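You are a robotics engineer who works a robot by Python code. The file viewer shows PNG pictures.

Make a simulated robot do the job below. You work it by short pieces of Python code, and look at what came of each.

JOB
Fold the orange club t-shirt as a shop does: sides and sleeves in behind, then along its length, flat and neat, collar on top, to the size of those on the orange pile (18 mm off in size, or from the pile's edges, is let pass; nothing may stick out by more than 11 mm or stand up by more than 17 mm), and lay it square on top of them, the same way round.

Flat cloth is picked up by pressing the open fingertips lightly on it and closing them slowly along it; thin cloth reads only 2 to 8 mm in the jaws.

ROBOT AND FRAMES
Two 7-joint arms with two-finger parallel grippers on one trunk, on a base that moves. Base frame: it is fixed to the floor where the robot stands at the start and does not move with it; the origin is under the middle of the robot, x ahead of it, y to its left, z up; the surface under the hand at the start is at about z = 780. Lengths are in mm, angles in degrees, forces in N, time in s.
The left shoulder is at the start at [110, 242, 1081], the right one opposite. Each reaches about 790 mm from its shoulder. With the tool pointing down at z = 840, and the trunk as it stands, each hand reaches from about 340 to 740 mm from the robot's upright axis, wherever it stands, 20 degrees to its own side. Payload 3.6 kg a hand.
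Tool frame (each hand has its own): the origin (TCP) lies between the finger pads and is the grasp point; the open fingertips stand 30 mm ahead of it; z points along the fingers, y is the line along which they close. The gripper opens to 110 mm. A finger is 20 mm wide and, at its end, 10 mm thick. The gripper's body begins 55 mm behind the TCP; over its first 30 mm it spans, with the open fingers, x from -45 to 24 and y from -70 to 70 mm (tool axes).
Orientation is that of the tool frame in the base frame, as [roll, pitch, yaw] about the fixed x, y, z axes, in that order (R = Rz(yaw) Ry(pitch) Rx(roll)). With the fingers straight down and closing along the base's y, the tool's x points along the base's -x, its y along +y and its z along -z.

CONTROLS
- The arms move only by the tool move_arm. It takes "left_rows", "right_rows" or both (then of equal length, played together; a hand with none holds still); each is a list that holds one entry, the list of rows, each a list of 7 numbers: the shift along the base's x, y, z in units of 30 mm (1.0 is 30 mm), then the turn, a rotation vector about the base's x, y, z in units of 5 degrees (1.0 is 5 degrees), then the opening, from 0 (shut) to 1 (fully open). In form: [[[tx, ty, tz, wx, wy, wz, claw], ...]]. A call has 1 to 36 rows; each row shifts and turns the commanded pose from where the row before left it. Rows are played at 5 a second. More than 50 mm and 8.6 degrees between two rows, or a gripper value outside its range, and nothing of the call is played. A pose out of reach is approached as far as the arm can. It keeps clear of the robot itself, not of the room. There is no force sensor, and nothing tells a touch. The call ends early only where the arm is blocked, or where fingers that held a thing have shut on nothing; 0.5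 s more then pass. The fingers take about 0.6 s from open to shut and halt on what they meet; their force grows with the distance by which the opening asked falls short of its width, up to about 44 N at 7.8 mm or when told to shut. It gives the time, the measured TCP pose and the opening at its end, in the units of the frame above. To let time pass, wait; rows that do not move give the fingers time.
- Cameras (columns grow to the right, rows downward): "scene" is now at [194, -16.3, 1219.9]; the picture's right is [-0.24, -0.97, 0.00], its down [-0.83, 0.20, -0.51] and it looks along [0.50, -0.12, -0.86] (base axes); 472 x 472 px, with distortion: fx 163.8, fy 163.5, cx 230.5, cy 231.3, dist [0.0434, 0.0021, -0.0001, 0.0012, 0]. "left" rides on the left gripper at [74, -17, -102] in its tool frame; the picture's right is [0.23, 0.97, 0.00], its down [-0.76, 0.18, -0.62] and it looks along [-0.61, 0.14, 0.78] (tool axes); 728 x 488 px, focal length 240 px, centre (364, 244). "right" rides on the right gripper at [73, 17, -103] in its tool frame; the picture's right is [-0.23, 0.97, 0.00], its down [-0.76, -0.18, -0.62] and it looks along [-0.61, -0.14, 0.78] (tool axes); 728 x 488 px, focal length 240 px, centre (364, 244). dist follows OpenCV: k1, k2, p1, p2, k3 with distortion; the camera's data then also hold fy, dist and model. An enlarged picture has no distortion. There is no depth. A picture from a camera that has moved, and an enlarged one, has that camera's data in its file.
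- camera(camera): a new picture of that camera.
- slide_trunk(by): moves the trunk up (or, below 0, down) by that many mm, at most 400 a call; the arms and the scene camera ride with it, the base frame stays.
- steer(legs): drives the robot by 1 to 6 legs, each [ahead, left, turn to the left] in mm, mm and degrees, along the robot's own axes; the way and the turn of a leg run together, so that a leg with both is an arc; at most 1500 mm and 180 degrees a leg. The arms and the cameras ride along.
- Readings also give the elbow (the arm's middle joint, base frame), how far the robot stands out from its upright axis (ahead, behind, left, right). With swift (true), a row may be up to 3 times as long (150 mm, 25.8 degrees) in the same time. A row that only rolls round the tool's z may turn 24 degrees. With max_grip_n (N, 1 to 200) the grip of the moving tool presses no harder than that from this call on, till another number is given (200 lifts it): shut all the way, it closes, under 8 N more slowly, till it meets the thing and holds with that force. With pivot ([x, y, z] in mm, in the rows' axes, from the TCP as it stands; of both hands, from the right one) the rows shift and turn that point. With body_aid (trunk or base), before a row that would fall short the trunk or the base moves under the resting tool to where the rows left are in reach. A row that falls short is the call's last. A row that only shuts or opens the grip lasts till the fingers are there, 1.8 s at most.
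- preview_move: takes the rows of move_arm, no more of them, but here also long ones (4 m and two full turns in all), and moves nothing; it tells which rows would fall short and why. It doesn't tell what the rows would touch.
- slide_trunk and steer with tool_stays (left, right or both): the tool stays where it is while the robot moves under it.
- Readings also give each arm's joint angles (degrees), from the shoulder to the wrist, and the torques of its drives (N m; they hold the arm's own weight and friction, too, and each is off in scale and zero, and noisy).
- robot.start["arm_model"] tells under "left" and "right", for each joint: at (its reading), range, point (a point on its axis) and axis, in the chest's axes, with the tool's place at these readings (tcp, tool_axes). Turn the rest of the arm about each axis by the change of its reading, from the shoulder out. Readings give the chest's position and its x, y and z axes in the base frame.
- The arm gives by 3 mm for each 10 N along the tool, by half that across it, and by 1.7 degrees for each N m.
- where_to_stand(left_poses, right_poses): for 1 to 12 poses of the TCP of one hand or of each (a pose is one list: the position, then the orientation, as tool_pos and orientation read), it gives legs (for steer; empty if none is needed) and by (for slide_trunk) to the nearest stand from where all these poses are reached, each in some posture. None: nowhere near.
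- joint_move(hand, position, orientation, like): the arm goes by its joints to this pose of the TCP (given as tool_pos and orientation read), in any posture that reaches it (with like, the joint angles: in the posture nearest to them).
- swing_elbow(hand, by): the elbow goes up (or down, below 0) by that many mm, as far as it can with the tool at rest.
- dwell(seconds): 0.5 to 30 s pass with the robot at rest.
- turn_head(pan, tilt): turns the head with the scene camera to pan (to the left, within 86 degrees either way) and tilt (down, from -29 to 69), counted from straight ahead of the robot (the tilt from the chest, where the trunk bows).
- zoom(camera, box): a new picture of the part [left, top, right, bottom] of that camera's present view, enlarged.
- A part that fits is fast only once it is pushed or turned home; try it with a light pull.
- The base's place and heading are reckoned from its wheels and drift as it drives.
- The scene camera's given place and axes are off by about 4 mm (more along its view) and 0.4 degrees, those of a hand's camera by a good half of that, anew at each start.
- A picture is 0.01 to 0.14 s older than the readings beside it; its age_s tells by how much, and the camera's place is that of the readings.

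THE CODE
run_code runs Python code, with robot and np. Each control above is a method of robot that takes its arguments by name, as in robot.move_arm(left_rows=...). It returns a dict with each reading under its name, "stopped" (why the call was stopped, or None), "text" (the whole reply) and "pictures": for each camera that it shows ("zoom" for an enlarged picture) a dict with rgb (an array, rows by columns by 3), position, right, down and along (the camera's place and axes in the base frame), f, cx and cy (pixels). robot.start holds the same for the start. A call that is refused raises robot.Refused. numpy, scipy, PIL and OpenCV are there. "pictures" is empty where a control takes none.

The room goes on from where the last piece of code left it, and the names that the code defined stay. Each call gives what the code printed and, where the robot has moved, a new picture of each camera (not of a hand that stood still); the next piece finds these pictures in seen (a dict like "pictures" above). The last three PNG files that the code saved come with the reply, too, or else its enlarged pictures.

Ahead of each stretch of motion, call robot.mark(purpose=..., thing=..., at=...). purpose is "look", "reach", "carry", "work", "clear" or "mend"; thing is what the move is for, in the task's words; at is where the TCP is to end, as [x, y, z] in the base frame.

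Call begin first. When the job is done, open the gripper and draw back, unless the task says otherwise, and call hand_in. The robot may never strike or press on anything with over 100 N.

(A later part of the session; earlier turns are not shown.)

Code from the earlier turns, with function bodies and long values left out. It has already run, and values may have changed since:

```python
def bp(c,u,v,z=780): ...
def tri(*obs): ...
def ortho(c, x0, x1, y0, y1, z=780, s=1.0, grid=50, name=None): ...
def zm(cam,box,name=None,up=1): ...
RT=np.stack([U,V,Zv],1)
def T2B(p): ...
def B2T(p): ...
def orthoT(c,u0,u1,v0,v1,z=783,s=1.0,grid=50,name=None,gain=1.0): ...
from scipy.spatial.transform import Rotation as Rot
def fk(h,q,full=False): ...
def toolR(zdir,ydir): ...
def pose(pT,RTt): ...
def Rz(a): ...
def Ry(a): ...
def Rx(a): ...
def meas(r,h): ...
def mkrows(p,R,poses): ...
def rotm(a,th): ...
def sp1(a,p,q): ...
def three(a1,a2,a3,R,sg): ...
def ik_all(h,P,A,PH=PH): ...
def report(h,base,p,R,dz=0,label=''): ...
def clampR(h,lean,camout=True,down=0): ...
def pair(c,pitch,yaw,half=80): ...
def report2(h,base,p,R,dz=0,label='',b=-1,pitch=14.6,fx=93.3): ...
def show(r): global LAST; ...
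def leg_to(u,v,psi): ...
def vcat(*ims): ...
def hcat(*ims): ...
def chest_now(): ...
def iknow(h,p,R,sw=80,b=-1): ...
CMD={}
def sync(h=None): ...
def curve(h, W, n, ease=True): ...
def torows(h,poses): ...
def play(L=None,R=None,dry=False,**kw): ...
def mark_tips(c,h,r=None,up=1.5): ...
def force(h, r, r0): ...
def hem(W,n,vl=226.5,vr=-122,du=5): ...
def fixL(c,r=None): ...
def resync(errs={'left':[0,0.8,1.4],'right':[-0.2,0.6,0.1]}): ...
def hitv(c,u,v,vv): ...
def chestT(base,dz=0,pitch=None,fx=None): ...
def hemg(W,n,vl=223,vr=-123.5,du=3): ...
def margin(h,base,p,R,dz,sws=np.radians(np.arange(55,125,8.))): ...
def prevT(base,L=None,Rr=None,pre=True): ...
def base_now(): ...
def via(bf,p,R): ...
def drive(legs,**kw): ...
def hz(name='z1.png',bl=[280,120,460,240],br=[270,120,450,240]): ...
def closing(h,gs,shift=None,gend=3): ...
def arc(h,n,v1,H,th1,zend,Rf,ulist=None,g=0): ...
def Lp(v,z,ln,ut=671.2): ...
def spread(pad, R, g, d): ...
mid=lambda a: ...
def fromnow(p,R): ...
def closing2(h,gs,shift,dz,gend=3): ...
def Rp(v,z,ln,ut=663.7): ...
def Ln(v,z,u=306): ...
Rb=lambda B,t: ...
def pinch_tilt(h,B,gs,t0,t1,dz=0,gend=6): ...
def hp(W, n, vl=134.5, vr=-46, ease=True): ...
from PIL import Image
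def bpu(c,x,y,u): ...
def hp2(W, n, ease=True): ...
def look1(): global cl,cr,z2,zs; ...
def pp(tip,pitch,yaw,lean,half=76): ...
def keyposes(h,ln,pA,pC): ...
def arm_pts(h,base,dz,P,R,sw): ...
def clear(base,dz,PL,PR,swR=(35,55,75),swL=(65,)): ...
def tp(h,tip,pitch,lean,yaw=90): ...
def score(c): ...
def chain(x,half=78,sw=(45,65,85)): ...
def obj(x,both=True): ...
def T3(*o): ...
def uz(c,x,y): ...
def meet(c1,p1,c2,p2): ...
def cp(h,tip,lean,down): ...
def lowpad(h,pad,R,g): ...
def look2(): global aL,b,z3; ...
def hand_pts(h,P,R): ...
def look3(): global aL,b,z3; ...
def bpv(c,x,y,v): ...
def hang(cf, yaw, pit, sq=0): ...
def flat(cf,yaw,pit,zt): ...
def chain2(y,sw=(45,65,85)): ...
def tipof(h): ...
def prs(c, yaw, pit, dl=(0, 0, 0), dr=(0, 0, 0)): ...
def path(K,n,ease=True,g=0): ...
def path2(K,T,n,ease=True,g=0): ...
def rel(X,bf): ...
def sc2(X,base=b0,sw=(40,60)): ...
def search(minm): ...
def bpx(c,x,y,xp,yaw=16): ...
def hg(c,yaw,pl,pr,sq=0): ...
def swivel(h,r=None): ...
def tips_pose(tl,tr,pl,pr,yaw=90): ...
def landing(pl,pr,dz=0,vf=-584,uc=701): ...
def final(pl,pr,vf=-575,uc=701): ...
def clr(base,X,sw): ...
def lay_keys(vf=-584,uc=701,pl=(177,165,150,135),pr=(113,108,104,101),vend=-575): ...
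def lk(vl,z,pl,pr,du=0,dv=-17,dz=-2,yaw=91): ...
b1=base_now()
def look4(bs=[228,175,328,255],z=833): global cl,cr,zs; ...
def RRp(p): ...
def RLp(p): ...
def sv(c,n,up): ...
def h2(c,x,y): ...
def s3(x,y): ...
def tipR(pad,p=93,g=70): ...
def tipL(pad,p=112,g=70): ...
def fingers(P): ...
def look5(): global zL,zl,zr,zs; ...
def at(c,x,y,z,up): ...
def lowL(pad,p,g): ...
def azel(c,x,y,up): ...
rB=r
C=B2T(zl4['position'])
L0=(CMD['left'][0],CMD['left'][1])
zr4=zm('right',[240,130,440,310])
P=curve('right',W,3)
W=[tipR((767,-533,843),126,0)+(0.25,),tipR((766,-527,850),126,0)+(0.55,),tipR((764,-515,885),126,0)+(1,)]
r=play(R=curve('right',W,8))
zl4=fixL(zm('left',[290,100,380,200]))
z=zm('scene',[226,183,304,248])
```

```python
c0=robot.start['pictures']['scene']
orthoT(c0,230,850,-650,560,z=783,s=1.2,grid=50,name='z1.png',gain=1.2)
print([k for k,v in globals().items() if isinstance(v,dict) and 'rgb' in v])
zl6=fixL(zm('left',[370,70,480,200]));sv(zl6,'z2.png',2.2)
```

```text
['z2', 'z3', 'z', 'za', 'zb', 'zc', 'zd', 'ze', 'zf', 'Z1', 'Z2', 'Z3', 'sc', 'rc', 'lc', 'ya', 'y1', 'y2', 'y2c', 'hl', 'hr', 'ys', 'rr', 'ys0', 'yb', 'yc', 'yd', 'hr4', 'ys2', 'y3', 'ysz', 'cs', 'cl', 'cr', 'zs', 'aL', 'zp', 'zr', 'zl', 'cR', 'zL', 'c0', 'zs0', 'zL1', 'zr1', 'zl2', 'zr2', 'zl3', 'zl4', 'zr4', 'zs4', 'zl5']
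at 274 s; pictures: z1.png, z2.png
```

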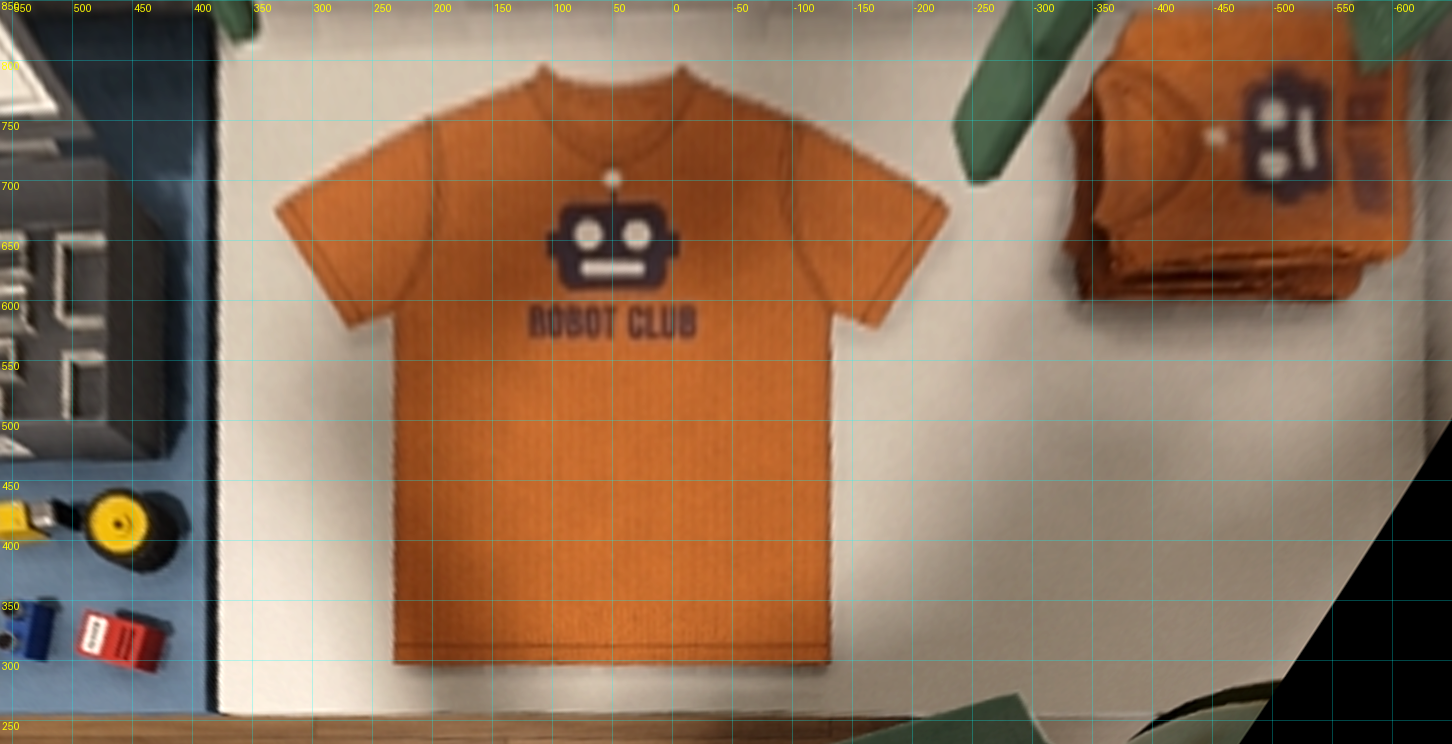

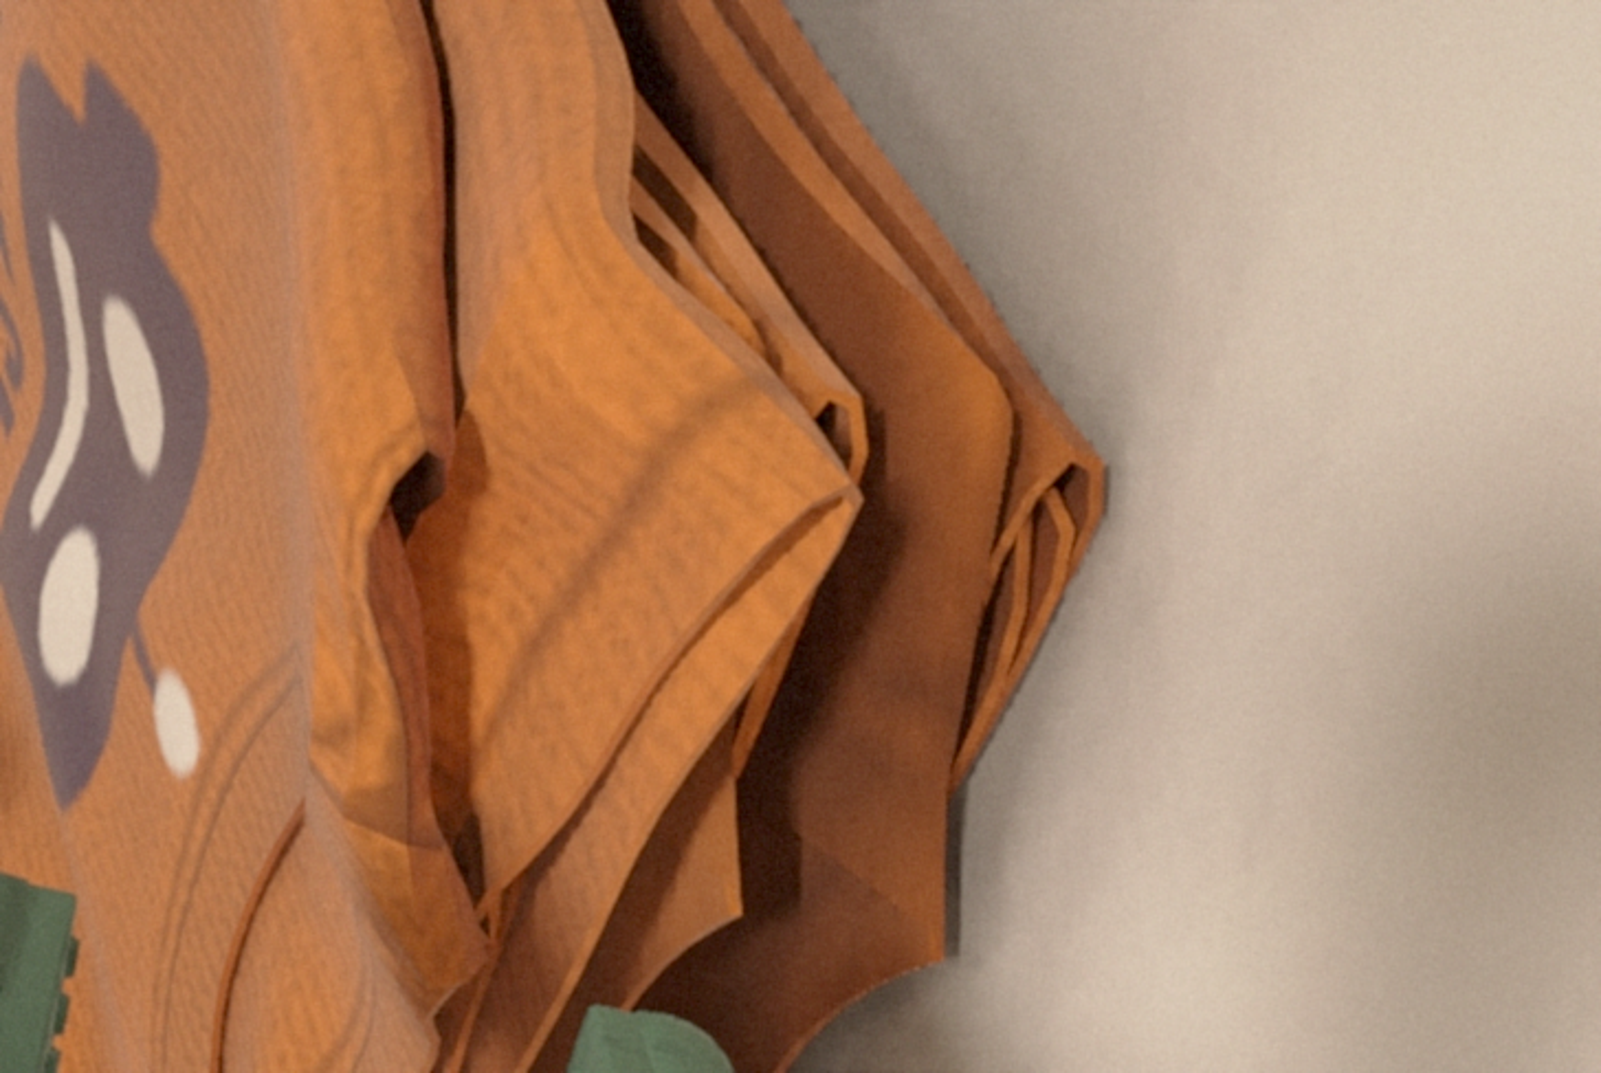

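```python
camT=np.array([73,17,-103.]);ax=np.array([[-0.23,0.97,0],[-0.76,-0.18,-0.62],[-0.61,-0.14,0.78]])
cs=np.array([[u,v,z] for u in (572,795) for v in (-315,-580) for z in (830,)])
res=[]
for p in (105,115,125):
 for tl in (0,10,20):
  R=Ry(-tl)@RRp(p)
  for cu in (600,630,660,690):
   for cv in (-380,-420):
    for cz in (1070,1110):
     P=np.array([cu,cv,cz])-R@camT
     q=((cs-[cu,cv,cz])@R)@ax.T;x=364+240*q[:,0]/q[:,2];y=244+240*q[:,1]/q[:,2]
     lim=np.where((x>130)&(x<630),np.interp(x,[130,175,565,630],[390,320,260,330]),350)
     vis=min((lim-y).min(),y.min(),x.min(),728-x.max())
     if vis<-5: continue
     c=clr(b1,{'left':L0,'right':(P,R)},(45,55))
     if c is None: continue
     c=c[0]
     res.append((min(c[:,1].min(),c[:,3].min()*3,c[:,0].min()),p,tl,cu,cv,cz,round(vis),P.round().tolist(),c.round().tolist()))
res.sort(key=lambda a:-a[0])
for a in res[:12]: print(a)
```

```text
(np.float64(-90.0), 105, 0, 660, -380, 1110, 22, [632.0, -396.0, 987.0], [[107.0, 61.0, 161.0, -30.0], [107.0, 32.0, 161.0, -30.0]])
(np.float64(-90.0), 105, 0, 660, -420, 1070, -2, [632.0, -436.0, 947.0], [[116.0, 17.0, 161.0, -30.0], [116.0, -11.0, 161.0, -30.0]])
(np.float64(-90.0), 105, 0, 660, -420, 1110, 26, [632.0, -436.0, 987.0], [[140.0, 23.0, 161.0, -30.0], [140.0, -5.0, 161.0, -30.0]])
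(np.float64(-90.0), 105, 0, 690, -380, 1110, 6, [662.0, -396.0, 987.0], [[113.0, 65.0, 131.0, -30.0], [113.0, 39.0, 131.0, -30.0]])
(np.float64(-90.0), 105, 0, 690, -420, 1110, 2, [662.0, -436.0, 987.0], [[146.0, 29.0, 131.0, -30.0], [146.0, 3.0, 131.0, -30.0]])
(np.float64(-90.0), 105, 10, 600, -380, 1070, -2, [594.0, -396.0, 944.0], [[84.0, 45.0, 221.0, -30.0], [84.0, 14.0, 221.0, -30.0]])
(np.float64(-90.0), 105, 10, 600, -380, 1110, 30, [594.0, -396.0, 984.0], [[102.0, 56.0, 221.0, -30.0], [102.0, 23.0, 221.0, -30.0]])
(np.float64(-90.0), 105, 10, 600, -420, 1070, 2, [594.0, -436.0, 944.0], [[117.0, 6.0, 221.0, -30.0], [117.0, -26.0, 221.0, -30.0]])
(np.float64(-90.0), 105, 10, 600, -420, 1110, 34, [594.0, -436.0, 984.0], [[136.0, 13.0, 221.0, -30.0], [136.0, -19.0, 221.0, -30.0]])
(np.float64(-90.0), 105, 10, 630, -380, 1070, 1, [624.0, -396.0, 944.0], [[82.0, 46.0, 191.0, -30.0], [82.0, 16.0, 191.0, -30.0]])
(np.float64(-90.0), 105, 10, 630, -380, 1110, 11, [624.0, -396.0, 984.0], [[100.0, 55.0, 191.0, -30.0], [100.0, 24.0, 191.0, -30.0]])
(np.float64(-90.0), 105, 10, 630, -420, 1070, -3, [624.0, -436.0, 944.0], [[111.0, 9.0, 191.0, -30.0], [111.0, -21.0, 191.0, -3.0]])
at 274 s; pictures: none, as the robot has not moved
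```

```python
res=[]
for p in (100,115,125):
 for tl in (-10,-20,-30,-40):
  R=Ry(-tl)@RRp(p)
  for cu in (550,575,600,625):
   for cv in (-340,-380,-420):
    for cz in (1040,1080):
     P=np.array([cu,cv,cz])-R@camT
     q=((cs-[cu,cv,cz])@R)@ax.T;x=364+240*q[:,0]/q[:,2];y=244+240*q[:,1]/q[:,2]
     lim=np.where((x>130)&(x<630),np.interp(x,[130,175,565,630],[390,320,260,330]),350)
     vis=min((lim-y).min(),y.min(),x.min(),728-x.max())
     if vis<-5: continue
     c=clr(b1,{'left':L0,'right':(P,R)},(45,55))
     if c is None: continue
     c=c[0]
     res.append((round(min(c[:,1].min(),c[:,3].min()*3,c[:,0].min())),p,tl,cu,cv,cz,round(vis),P.round().tolist(),c.round().tolist()))
res.sort(key=lambda a:-a[0])
for a in res[:14]: print(a)
print((Ry(20)@RRp(115))[:,2],RRp(115)[:,2])
```

```text
[ 0.0795733  -0.38371015 -0.92001881] [ 0.38943941 -0.38371015 -0.83731921]
at 274 s; pictures: none, as the robot has not moved
```

```python
cs2=np.array([[u,v,830] for u in (565,700) for v in (-315,-580)])
res=[]
for dz in (0,100):
 for p in (105,120):
  for tl in (0,15,30):
   R=Ry(-tl)@RRp(p)
   for cu in (560,585,610):
    for cv in (-350,-400):
     for cz in (1000,1040,1080):
      P=np.array([cu,cv,cz])-R@camT
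      if P[2]<900: continue
      q=((cs2-[cu,cv,cz])@R)@ax.T;x=364+240*q[:,0]/q[:,2];y=244+240*q[:,1]/q[:,2]
      lim=np.where((x>130)&(x<630),np.interp(x,[130,175,565,630],[390,320,260,330]),350)
      vis=min((lim-y).min(),y.min(),x.min(),728-x.max())
      if vis<-5: continue
      c=clear(b1,dz,(L0[0]+[0,0,dz],L0[1]),(P,R),(45,55),(84,))
      if c is None: continue
      c=c[0]
      res.append((round(min(c[:,1].min(),c[:,3].min()*3,c[:,0].min())),dz,p,tl,cu,cv,cz,round(vis),P.round().tolist(),c.round().tolist()))
res.sort(key=lambda a:-a[0])
for a in res[:10]: print(a)
for a in [a for a in res if a[1]==0][:6]: print(a)
```

```text
(28, 100, 120, 15, 585, -350, 1040, 3, [589.0, -397.0, 922.0], [[38.0, 51.0, 232.0, 24.0], [38.0, 28.0, 232.0, 21.0]])
(27, 100, 120, 15, 585, -350, 1080, 8, [589.0, -397.0, 962.0], [[34.0, 55.0, 232.0, 12.0], [34.0, 30.0, 232.0, 9.0]])
(22, 100, 120, 15, 560, -350, 1040, 35, [564.0, -397.0, 922.0], [[49.0, 46.0, 257.0, 17.0], [49.0, 22.0, 257.0, 14.0]])
(21, 100, 105, 15, 585, -350, 1080, 22, [590.0, -366.0, 954.0], [[26.0, 47.0, 230.0, 25.0], [26.0, 21.0, 230.0, 27.0]])
(20, 100, 105, 0, 610, -350, 1040, 26, [582.0, -366.0, 917.0], [[20.0, 53.0, 211.0, 16.0], [20.0, 29.0, 211.0, 21.0]])
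(19, 100, 105, 15, 585, -350, 1040, 18, [590.0, -366.0, 914.0], [[26.0, 43.0, 230.0, 36.0], [26.0, 19.0, 230.0, 37.0]])
(16, 100, 105, 15, 560, -350, 1080, 47, [565.0, -366.0, 954.0], [[46.0, 43.0, 255.0, 19.0], [46.0, 16.0, 255.0, 20.0]])
(13, 100, 105, 15, 560, -350, 1040, 47, [565.0, -366.0, 914.0], [[48.0, 38.0, 255.0, 31.0], [48.0, 13.0, 255.0, 31.0]])
(7, 100, 105, 15, 610, -350, 1080, -3, [615.0, -366.0, 954.0], [[7.0, 52.0, 205.0, 32.0], [7.0, 27.0, 205.0, 33.0]])
(-2, 100, 120, 0, 610, -400, 1040, 44, [583.0, -447.0, 925.0], [[73.0, 23.0, 211.0, 5.0], [73.0, -2.0, 211.0, 8.0]])
(-90, 0, 105, 0, 560, -400, 1080, -3, [532.0, -416.0, 957.0], [[126.0, 34.0, 261.0, -30.0], [126.0, -1.0, 261.0, -30.0]])
(-90, 0, 105, 0, 585, -350, 1080, 22, [557.0, -366.0, 957.0], [[75.0, 84.0, 236.0, -30.0], [75.0, 51.0, 236.0, -30.0]])
(-90, 0, 105, 0, 585, -400, 1040, -3, [557.0, -416.0, 917.0], [[104.0, 23.0, 236.0, -30.0], [104.0, -9.0, 236.0, -30.0]])
(-90, 0, 105, 0, 585, -400, 1080, 29, [557.0, -416.0, 957.0], [[116.0, 32.0, 236.0, -30.0], [116.0, -1.0, 236.0, -30.0]])
(-90, 0, 105, 0, 610, -350, 1040, 26, [582.0, -366.0, 917.0], [[51.0, 71.0, 211.0, -30.0], [51.0, 41.0, 211.0, -30.0]])
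(-90, 0, 105, 0, 610, -350, 1080, 52, [582.0, -366.0, 957.0], [[67.0, 82.0, 211.0, -30.0], [67.0, 51.0, 211.0, -30.0]])
at 274 s; pictures: none, as the robot has not moved
```

```python
tg=(np.array([720,-485,932.]),RRp(118),1.0)
print(clr(b1,{'left':L0,'right':tg[:2]},(45,52))[0].round(), (tg[0]+tg[1]@camT).round())
print(b1, leg_to(b1[0]-170,b1[1]+25,-3.5))
```

```text
[[146.  31.  73.  17.]
 [146.  16.  73.  19.]] [ 747. -442. 1049.]
(np.float64(53.80527147176324), np.float64(-219.60865821239804), np.float64(-3.5)) [-171.20912922008878, 14.575118239621016, 0.0]
at 274 s; pictures: none, as the robot has not moved
```

```python
robot.mark(purpose='clear',thing='orange club t-shirt',at=T2B([550,-455,935]).round().tolist())
r=drive([leg_to(b1[0]-170,b1[1]+30,-3.5)])
b2=base_now();print(b2)
tg=(CMD['right'][0]+[-32,14,28],RRp(118),1.0)
print(clr(b2,{'left':CMD['left'][:2],'right':tg[:2]},(45,52))[0].round(), (tg[0]+tg[1]@camT).round())
r=play(R=curve('right',[tg],5))
cR=robot.camera(camera='right')['pictures']['right'];print(B2T(cR['position']))
sv(cR,'z1.png',2)
orthoT(cR,540,760,-620,-280,z=830,s=4,grid=20,gain=1.3,name='z2.png')
```

```text
t 276.2 stopped None
left T [ 424.3 -225.2  880.6] z [ 0.34 -0.89 -0.29] x [-0.94 -0.32 -0.1 ] g 34.8 q [73.6, 38.5, -78.8, 108.3, 64.4, -18.8, 94.0] el [239. 208. 953.]
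right T [ 582.  -466.6  905.9] z [ 0.39 -0.53 -0.75] x [0.92 0.25 0.31] g 0.0 q [78.2, 11.5, -43.6, 65.8, 50.3, -128.3, -123.9] el [ 260. -492.  964.]
base T [-119.5 -188.3] -3.1 chest [ -29.1 -191.  1087.3] pitch -14.6 out [760.0, 310.0, 480.0, 360.0]
(np.float64(-119.50594547296627), np.float64(-188.31853067771218), np.float64(-3.1000000000000014))
[[149.  63. 244.  17.]
 [149.  48. 244.  19.]] [ 577. -409. 1051.]
t 277.5 stopped None
left T [ 424.3 -225.1  880.8] z [ 0.34 -0.89 -0.29] x [-0.94 -0.32 -0.1 ] g 34.8 q [73.7, 38.5, -78.8, 108.3, 64.5, -18.8, 93.9] el [240. 208. 953.]
right T [ 550.1 -452.2  934.2] z [ 0.39 -0.42 -0.82] x [0.92 0.2  0.34] g 109.9 q [73.7, 9.9, -31.7, 78.3, 60.3, -145.7, -115.1] el [ 252. -487.  945.]
base T [-119.3 -188.4] -3.1 chest [ -29.1 -190.9 1087.4] pitch -14.6 out [730.0, 310.0, 480.0, 350.0]
 err left [-0.4  3.   0.8] [0. 0. 0.] tq [12.13, 0.18, 8.04, 3.59, -0.07, 0.71, 0.02]
 err right [ 0.4  0.3 -0.5] [ 0.1 -0.1  0.2] tq [17.92, -0.34, 3.01, 4.4, -0.48, -0.22, 0.03]
[ 576.96636596 -409.17848495 1049.9       ]
at 278 s; pictures: scene, right, left, z1.png, z2.png
```

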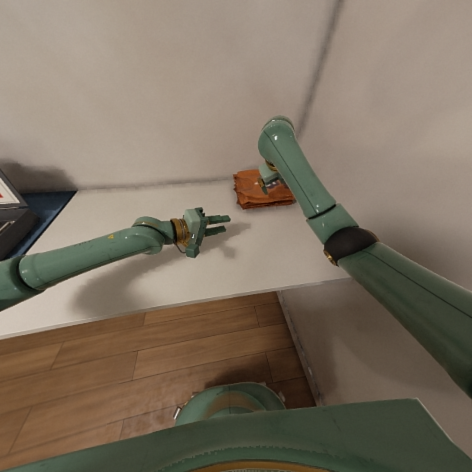

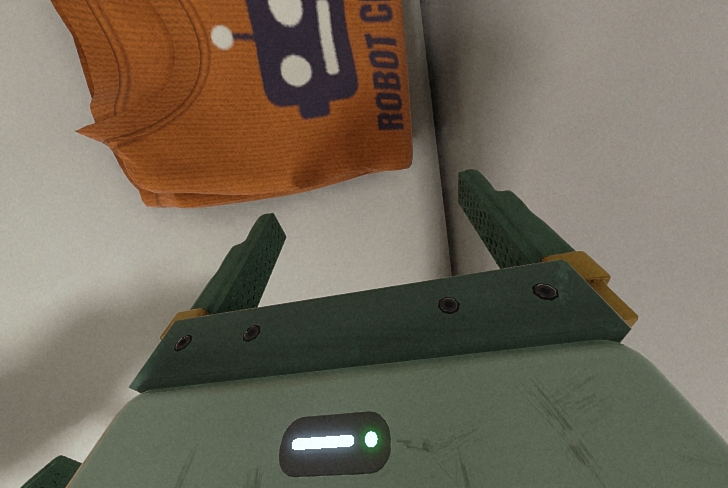

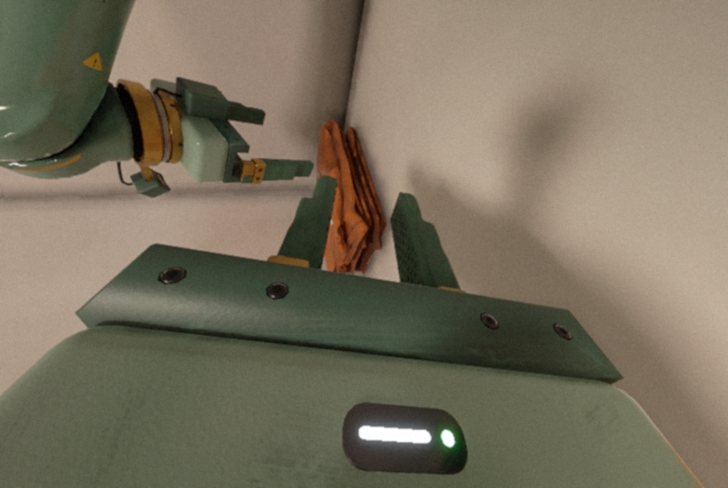

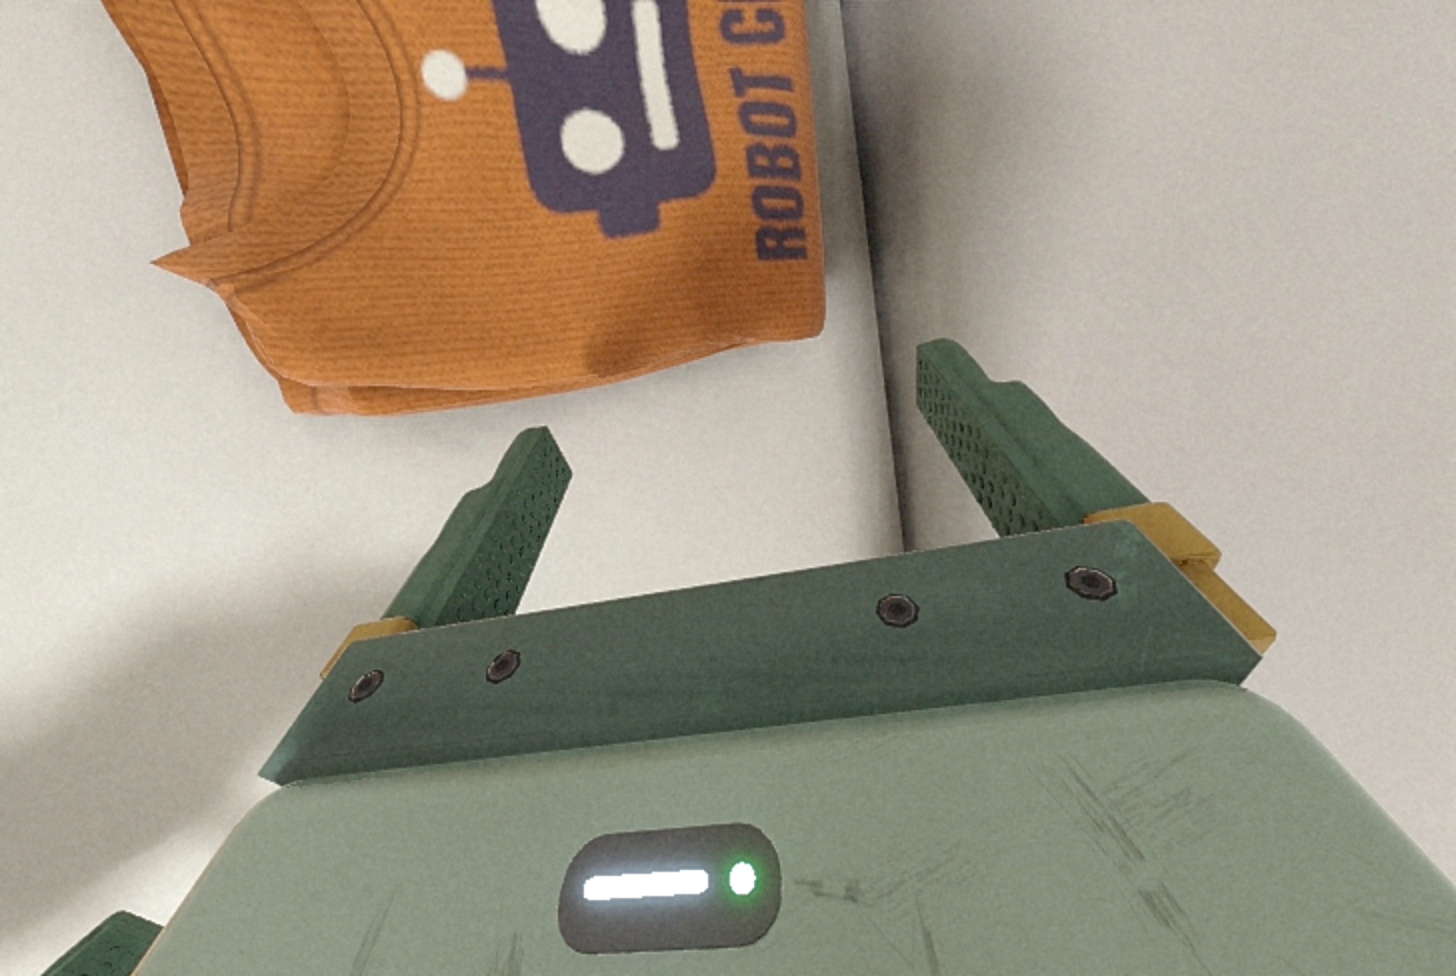

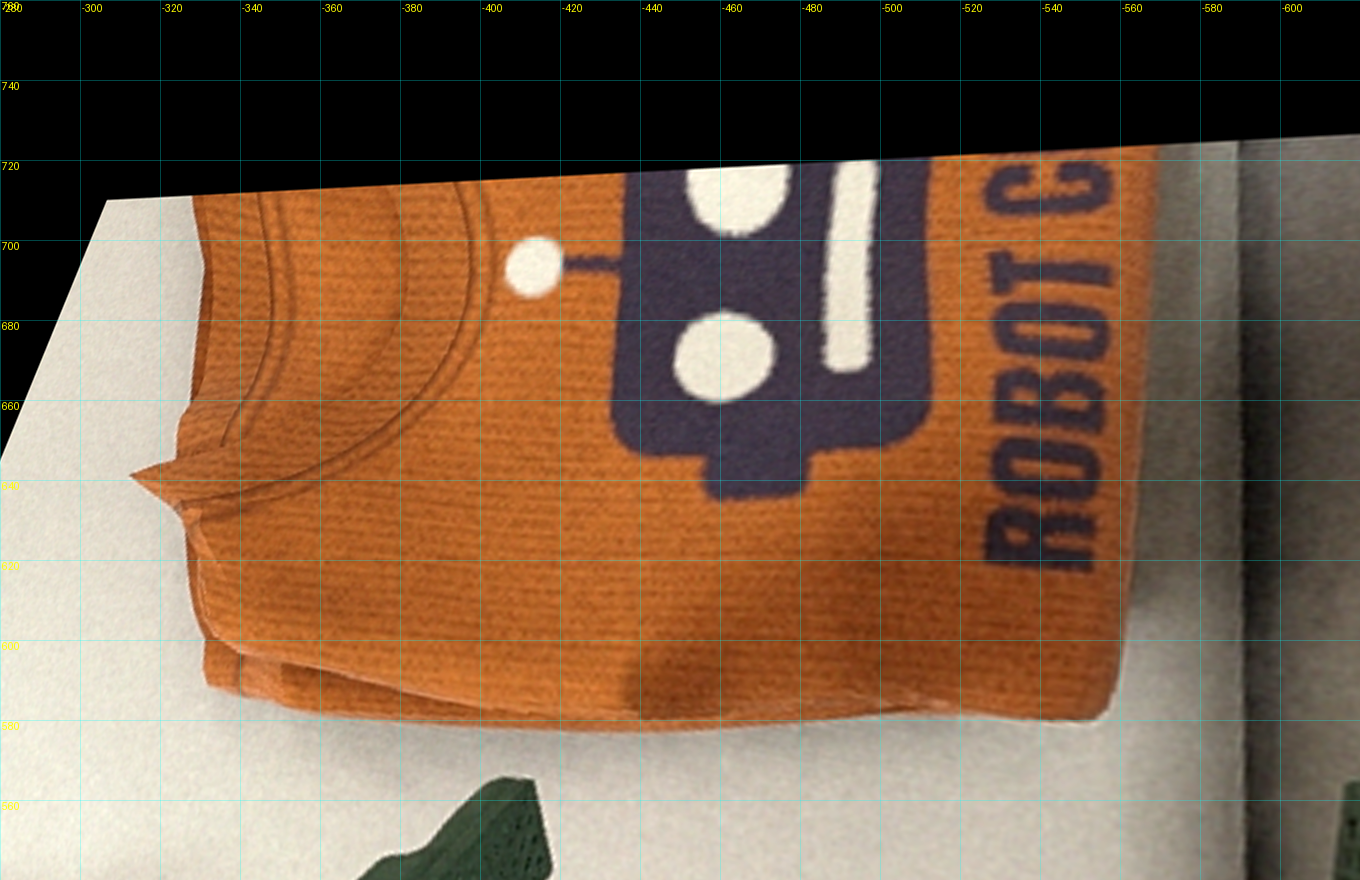

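```python
zold=z
znew=zm('scene',[228,160,298,215]);sv(znew,'z1.png',2.5)
print(B2T(zold['position']),B2T(znew['position']))
a=orthoT(zold,560,660,-600,-300,z=781,s=4,grid=20,gain=1.3);b=orthoT(znew,560,660,-600,-300,z=781,s=4,grid=20,gain=1.3)
im=Image.new('RGB',(1200,800));im.paste(a,(0,0));im.paste(b,(0,400));im.save('z2.png')
zl7=fixL(zm('left',[290,110,400,280]));sv(zl7,'z3.png',2.6)
```

```text
[ 257.46702273 -237.08266956 1235.2       ] [  85.48788491 -205.71794169 1235.2       ]
at 278 s; pictures: z1.png, z2.png, z3.png
```

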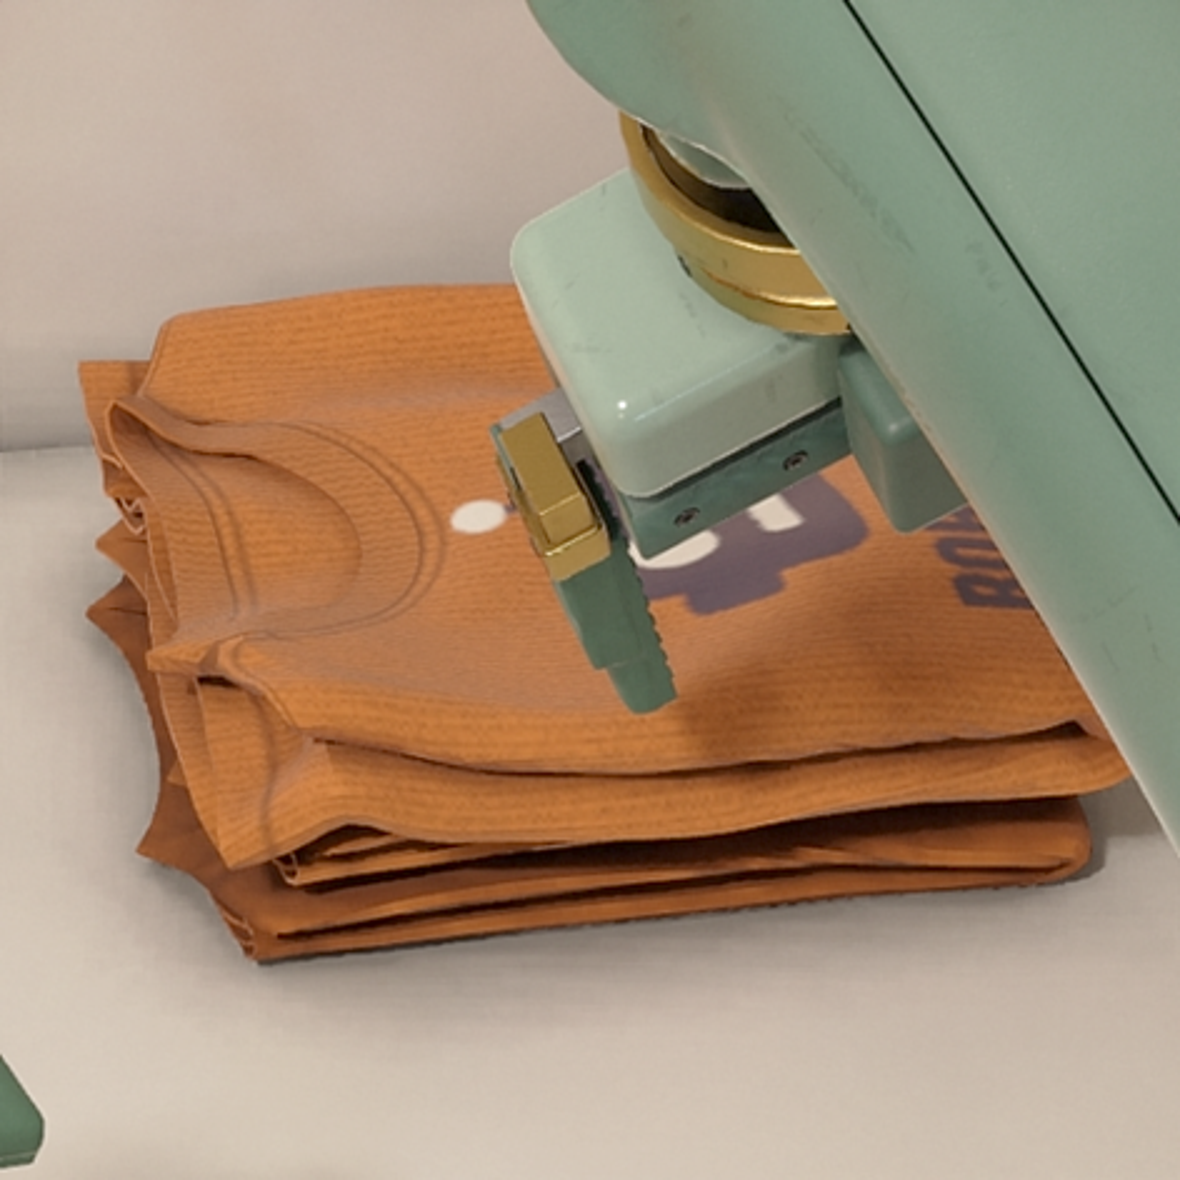

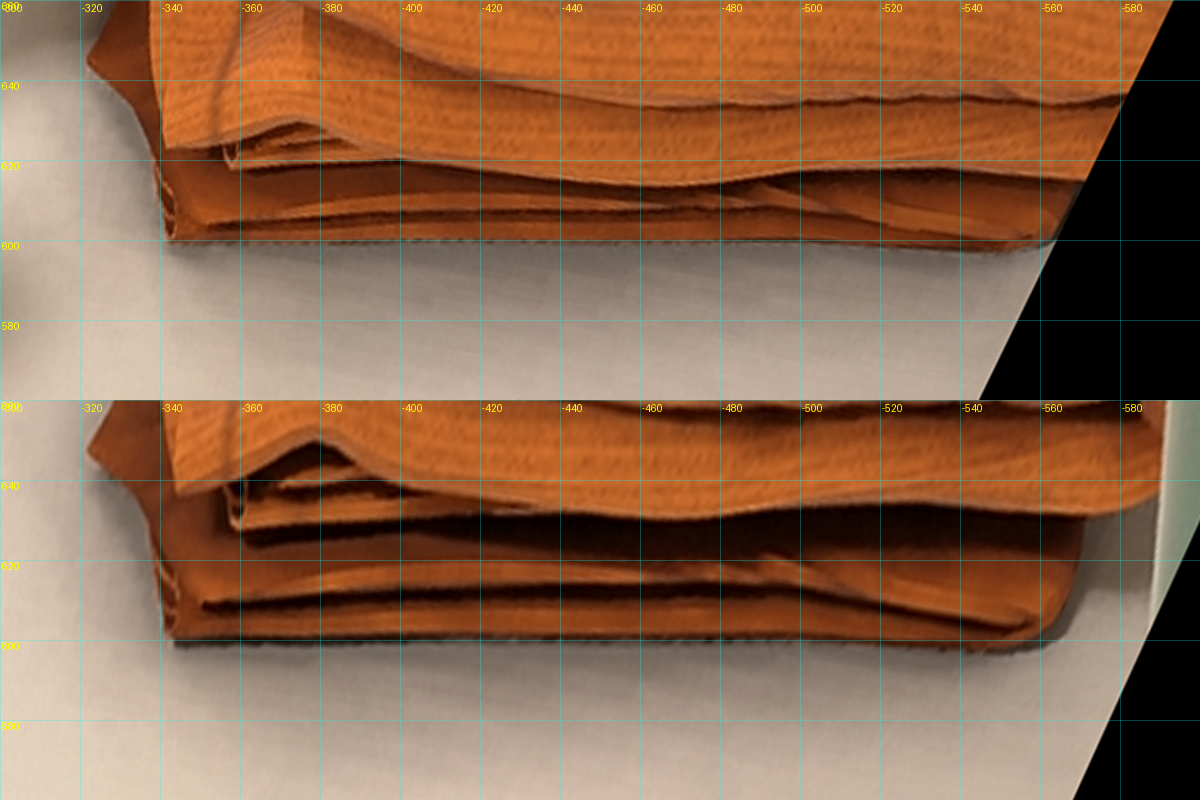

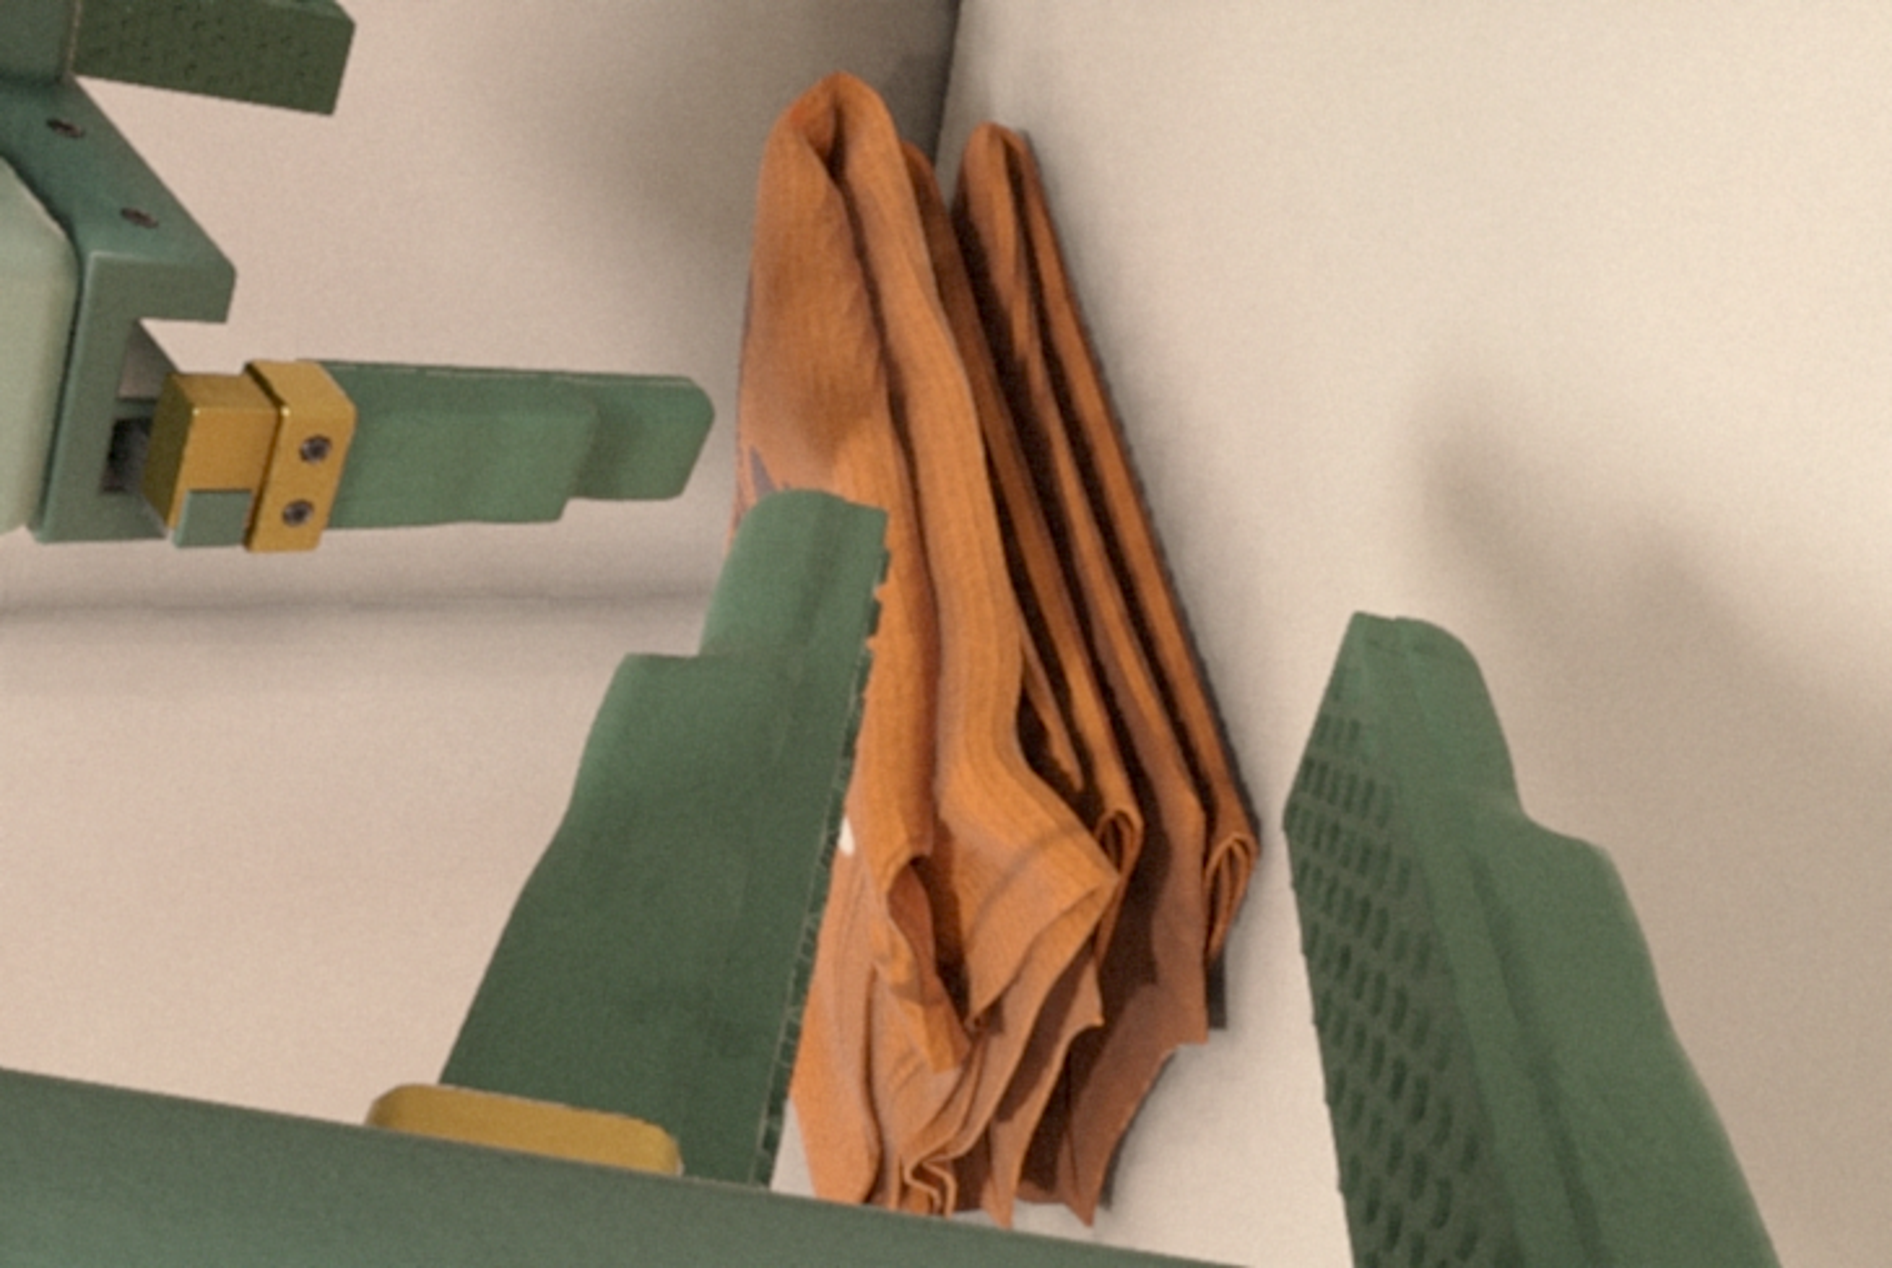

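```python
u=2.5
def S2(a,b): return T3((zold,a[0]/u,a[1]/u),(znew,b[0]/u,b[1]/u))
print('bottom near tip',S2((151,864),(138,851)))
print('bottom far tip',S2((96,565),(88,613)))
print('top far tip',S2((106,498),(97,545)))
print('top near tip',S2((185,800),(168,781)))
print('bottom hem corner',S2((279,999),(256,960)))
print('top hem corner',S2((324,931),(296,885)))
print('my hem near',S2((250,921),(230,867)))
print('my hem far',S2((88,302),(80,362)))
print('my near tip',S2((162,688),(148,659)))
print('my far tip',S2((120,369),(110,405)))
print('antenna',S2((516,500),(478,517)))
print('ear corner',S2((757,630),(695,613)))
print('R corner',S2((1048,631),(962,606)))
print('near shoulder',S2((325,788),(298,728)))
print('far shoulder',S2((183,257),(168,322)))
for n in ['zp','zs0','zr1','zL1','aL','cs','cl','cr','hr','hl','rr','hr4']:
    c=globals()[n];print(n,c['rgb'].shape,B2T(c['position']).round(),(RT.T@np.array(c['along'])).round(2),round(c['f']))
```

```text
bottom near tip (array([ 639.6, -320.7,  787.5]), array([0., 0.]))
bottom far tip (array([ 744. , -325.8,  788.8]), array([0.1, 0.1]))
top far tip (array([ 750.2, -329.3,  806.2]), array([0., 0.]))
top near tip (array([ 639.8, -328. ,  808.3]), array([0.2, 0.2]))
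bottom hem corner (array([ 598.1, -342.8,  783.2]), array([0., 0.]))
top hem corner (array([ 598.6, -351.6,  805.2]), array([0.1, 0.1]))
my hem near (array([ 596.6, -334.1,  814.5]), array([0.2, 0.2]))
my hem far (array([ 792.4, -331.5,  837.5]), array([0., 0.]))
my near tip (array([ 642.7, -322.3,  842.9]), array([0., 0.]))
my far tip (array([ 747.5, -331.7,  849.8]), array([0., 0.]))
antenna (array([ 693.2, -418.4,  841.1]), array([0.2, 0.2]))
ear corner (array([ 635.2, -456.6,  846.5]), array([0.3, 0.3]))
R corner (array([ 616.9, -515.5,  854.2]), array([0.2, 0.2]))
near shoulder (array([ 602. , -349.4,  848.8]), array([0.2, 0.2]))
far shoulder (array([ 800.9, -358.2,  842.6]), array([0.3, 0.3]))
zp (472, 472, 3) [ -84.   40. 1234.] [ 0.66 -0.08 -0.74] 1073
zs0 (472, 472, 3) [ 258. -237. 1234.] [ 0.66 -0.11 -0.74] 891
zr1 (488, 728, 3) [ 773. -334.  985.] [-0.27  0.09 -0.96] 709
zL1 (488, 728, 3) [ 507. -301.  926.] [ 0.83 -0.06 -0.56] 520
aL (488, 728, 3) [140. 238. 776.] [ 0.53 -0.83  0.18] 585
Traceback (most recent call last):
  File "code176", line 19, in <module>
    c=globals()[n];print(n,c['rgb'].shape,B2T(c['position']).round(),(RT.T@np.array(c['along'])).round(2),round(c['f']))
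                           ~^^^^^^^
IndexError: only integers, slices (`:`), ellipsis (`...`), numpy.newaxis (`None`) and integer or boolean arrays are valid indices
at 278 s; pictures: none, as the robot has not moved
```

```python
def RU(t):
    s,c=np.sin(np.radians(t)),np.cos(np.radians(t))
    z=np.array([s,0,-c]);x=np.array([c,0,s]);return np.column_stack([x,np.cross(z,x),z])
print(RU(23).round(2),RRp(90).round(2))
Lc=CMD['left'][:2]
for t in (20,35,50,60):
    for v in (-400,-440,-500):
        R=RU(t);P=np.array([585,v,830.])-30*R[:,2]
        c=clr(b2,{'left':Lc,'right':(P,R)},(20,35,50))
        print(t,v,P.round(),None if c is None else (c[0].round().tolist(),round(c[2])))
print(swivel('right'))
```

```text
[[ 0.92  0.    0.39]
 [ 0.   -1.    0.  ]
 [ 0.39  0.   -0.92]] [[ 0.92  0.02  0.38]
 [ 0.02 -1.    0.01]
 [ 0.38 -0.   -0.92]]
20 -400 [ 575. -400.  858.] ([[125.0, 113.0, 213.0, 26.0], [125.0, 80.0, 213.0, 33.0], [125.0, 51.0, 213.0, 39.0]], 534)
20 -440 [ 575. -440.  858.] ([[154.0, 87.0, 213.0, 31.0], [154.0, 54.0, 213.0, 38.0], [154.0, 26.0, 213.0, 44.0]], 532)
20 -500 [ 575. -500.  858.] ([[204.0, 51.0, 213.0, 37.0], [204.0, 19.0, 213.0, 43.0], [204.0, -6.0, 213.0, 45.0]], 536)
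35 -400 [ 568. -400.  855.] ([[107.0, 102.0, 252.0, 28.0], [107.0, 59.0, 252.0, 37.0], [107.0, 24.0, 252.0, 45.0]], 486)
35 -440 [ 568. -440.  855.] ([[139.0, 75.0, 252.0, 33.0], [139.0, 33.0, 252.0, 42.0], [139.0, -2.0, 252.0, 50.0]], 485)
35 -500 [ 568. -500.  855.] ([[192.0, 37.0, 252.0, 34.0], [192.0, -3.0, 252.0, 40.0], [192.0, -36.0, 252.0, 46.0]], 489)
50 -400 [ 562. -400.  849.] ([[93.0, 94.0, 255.0, 30.0], [93.0, 47.0, 255.0, 40.0], [93.0, 8.0, 255.0, 48.0]], 452)
50 -440 [ 562. -440.  849.] ([[128.0, 68.0, 255.0, 32.0], [128.0, 21.0, 255.0, 43.0], [128.0, -18.0, 255.0, 53.0]], 451)
50 -500 [ 562. -500.  849.] ([[183.0, 31.0, 255.0, 27.0], [183.0, -14.0, 255.0, 37.0], [183.0, -51.0, 255.0, 46.0]], 455)
60 -400 [ 559. -400.  845.] ([[87.0, 91.0, 256.0, 31.0], [87.0, 43.0, 256.0, 41.0], [87.0, 2.0, 256.0, 50.0]], 440)
60 -440 [ 559. -440.  845.] ([[123.0, 66.0, 256.0, 28.0], [123.0, 18.0, 256.0, 41.0], [123.0, -23.0, 256.0, 54.0]], 439)
60 -500 [ 559. -500.  845.] ([[180.0, 31.0, 256.0, 23.0], [180.0, -16.0, 256.0, 35.0], [180.0, -55.0, 256.0, 47.0]], 443)
(np.float64(38.0), np.float64(2.0), 503)
at 278 s; pictures: none, as the robot has not moved
```

```python
def wedge(u,v,z,t=35,g=56): 
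    R=RU(t);return (np.array([u,v,z],float)-30*R[:,2],R,g/110)
w=wedge(558,-432,828)
robot.mark(purpose='mend',thing='orange club t-shirt',at=T2B(w[0]).round().tolist())
r=drive([leg_to(b2[0],b2[1]+50,b2[2])])
b3=base_now();print(b3)
W=[(np.array([532,-420,893.]),Rot.from_rotvec(0.6*Rot.from_matrix(w[1]@CMD['right'][1].T).as_rotvec()).as_matrix()@CMD['right'][1],0.72),w]
P=curve('right',W,9)
for q in P[::2]: print(clr(b3,{'left':CMD['left'][:2],'right':q[:2]},(40,))[0].round(),fingers(q))
r=play(R=P);rC=r;print(swivel('right'))
def look6():
    global cR,zl7,zs7
    cR=zm('right',[130,30,600,300])
    orthoT(cR,540,720,-600,-300,z=832,s=4.5,grid=20,gain=1.3,name='z1.png')
    zl7=fixL(zm('left',[290,70,400,270]));sv(zl7,'z2.png',2.4)
    zs7=zm('scene',[236,160,306,215]);sv(zs7,'z3.png',2.2)
look6()
```

```text
t 278.9 stopped None
left T [ 423.7 -173.1  880.7] z [ 0.34 -0.89 -0.29] x [-0.94 -0.32 -0.1 ] g 34.8 q [73.6, 38.5, -78.8, 108.3, 64.5, -18.8, 93.9] el [239. 260. 953.]
right T [ 549.8 -400.2  933.9] z [ 0.39 -0.43 -0.81] x [0.92 0.2  0.34] g 109.9 q [73.7, 9.9, -31.7, 78.2, 60.3, -145.8, -115.1] el [ 252. -435.  945.]
base T [-124.4 -131.5] -3.1 chest [ -29.6 -139.1 1087.4] pitch -14.6 out [730.0, 310.0, 480.0, 350.0]
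(np.float64(-124.4422883895451), np.float64(-131.54131237133558), np.float64(-3.1000000000000014))
[[148. 125. 247.  19.]] [([560.0, -467.0, 935.0], np.float64(929.4)), ([559.0, -361.0, 881.0], np.float64(875.4))]
[[149.  97. 264.  25.]] [([550.0, -469.0, 911.0], np.float64(904.9)), ([550.0, -369.0, 874.0], np.float64(868.3))]
[[153.  68. 277.  39.]] [([547.0, -469.0, 879.0], np.float64(873.2)), ([547.0, -380.0, 860.0], np.float64(854.4))]
[[162.  46. 280.  50.]] [([552.0, -467.0, 844.0], np.float64(838.7)), ([553.0, -393.0, 840.0], np.float64(833.9))]
[[167.  39. 279.  47.]] [([558.0, -465.0, 828.0], np.float64(822.3)), ([558.0, -399.0, 828.0], np.float64(822.3))]
t 281.2 stopped None
left T [ 423.7 -173.2  880.7] z [ 0.34 -0.89 -0.29] x [-0.94 -0.32 -0.1 ] g 34.8 q [73.6, 38.5, -78.8, 108.3, 64.4, -18.8, 93.9] el [239. 260. 953.]
right T [ 541.3 -431.6  852.5] z [ 0.57 -0.   -0.82] x [ 0.82 -0.    0.57] g 57.6 q [56.1, 23.4, -22.3, 90.4, 59.1, -105.8, -128.6] el [ 183. -507.  883.]
base T [-124.5 -131.8] -3.1 chest [ -29.7 -139.1 1087.4] pitch -14.6 out [700.0, 310.0, 480.0, 430.0]
 err left [-0.4  2.9  0.8] [0. 0. 0.] tq [12.31, 0.22, 8.0, 3.33, -0.05, 0.76, -0.01]
 err right [ 0.5  0.4 -0.1] [-0.2  0.1 -0.1] tq [14.89, 2.52, 4.07, 5.52, -0.15, 0.27, 0.05]
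(np.float64(30.0), np.float64(3.0), 466)
at 281 s; pictures: scene, right, left, z1.png, z2.png, z3.png
```

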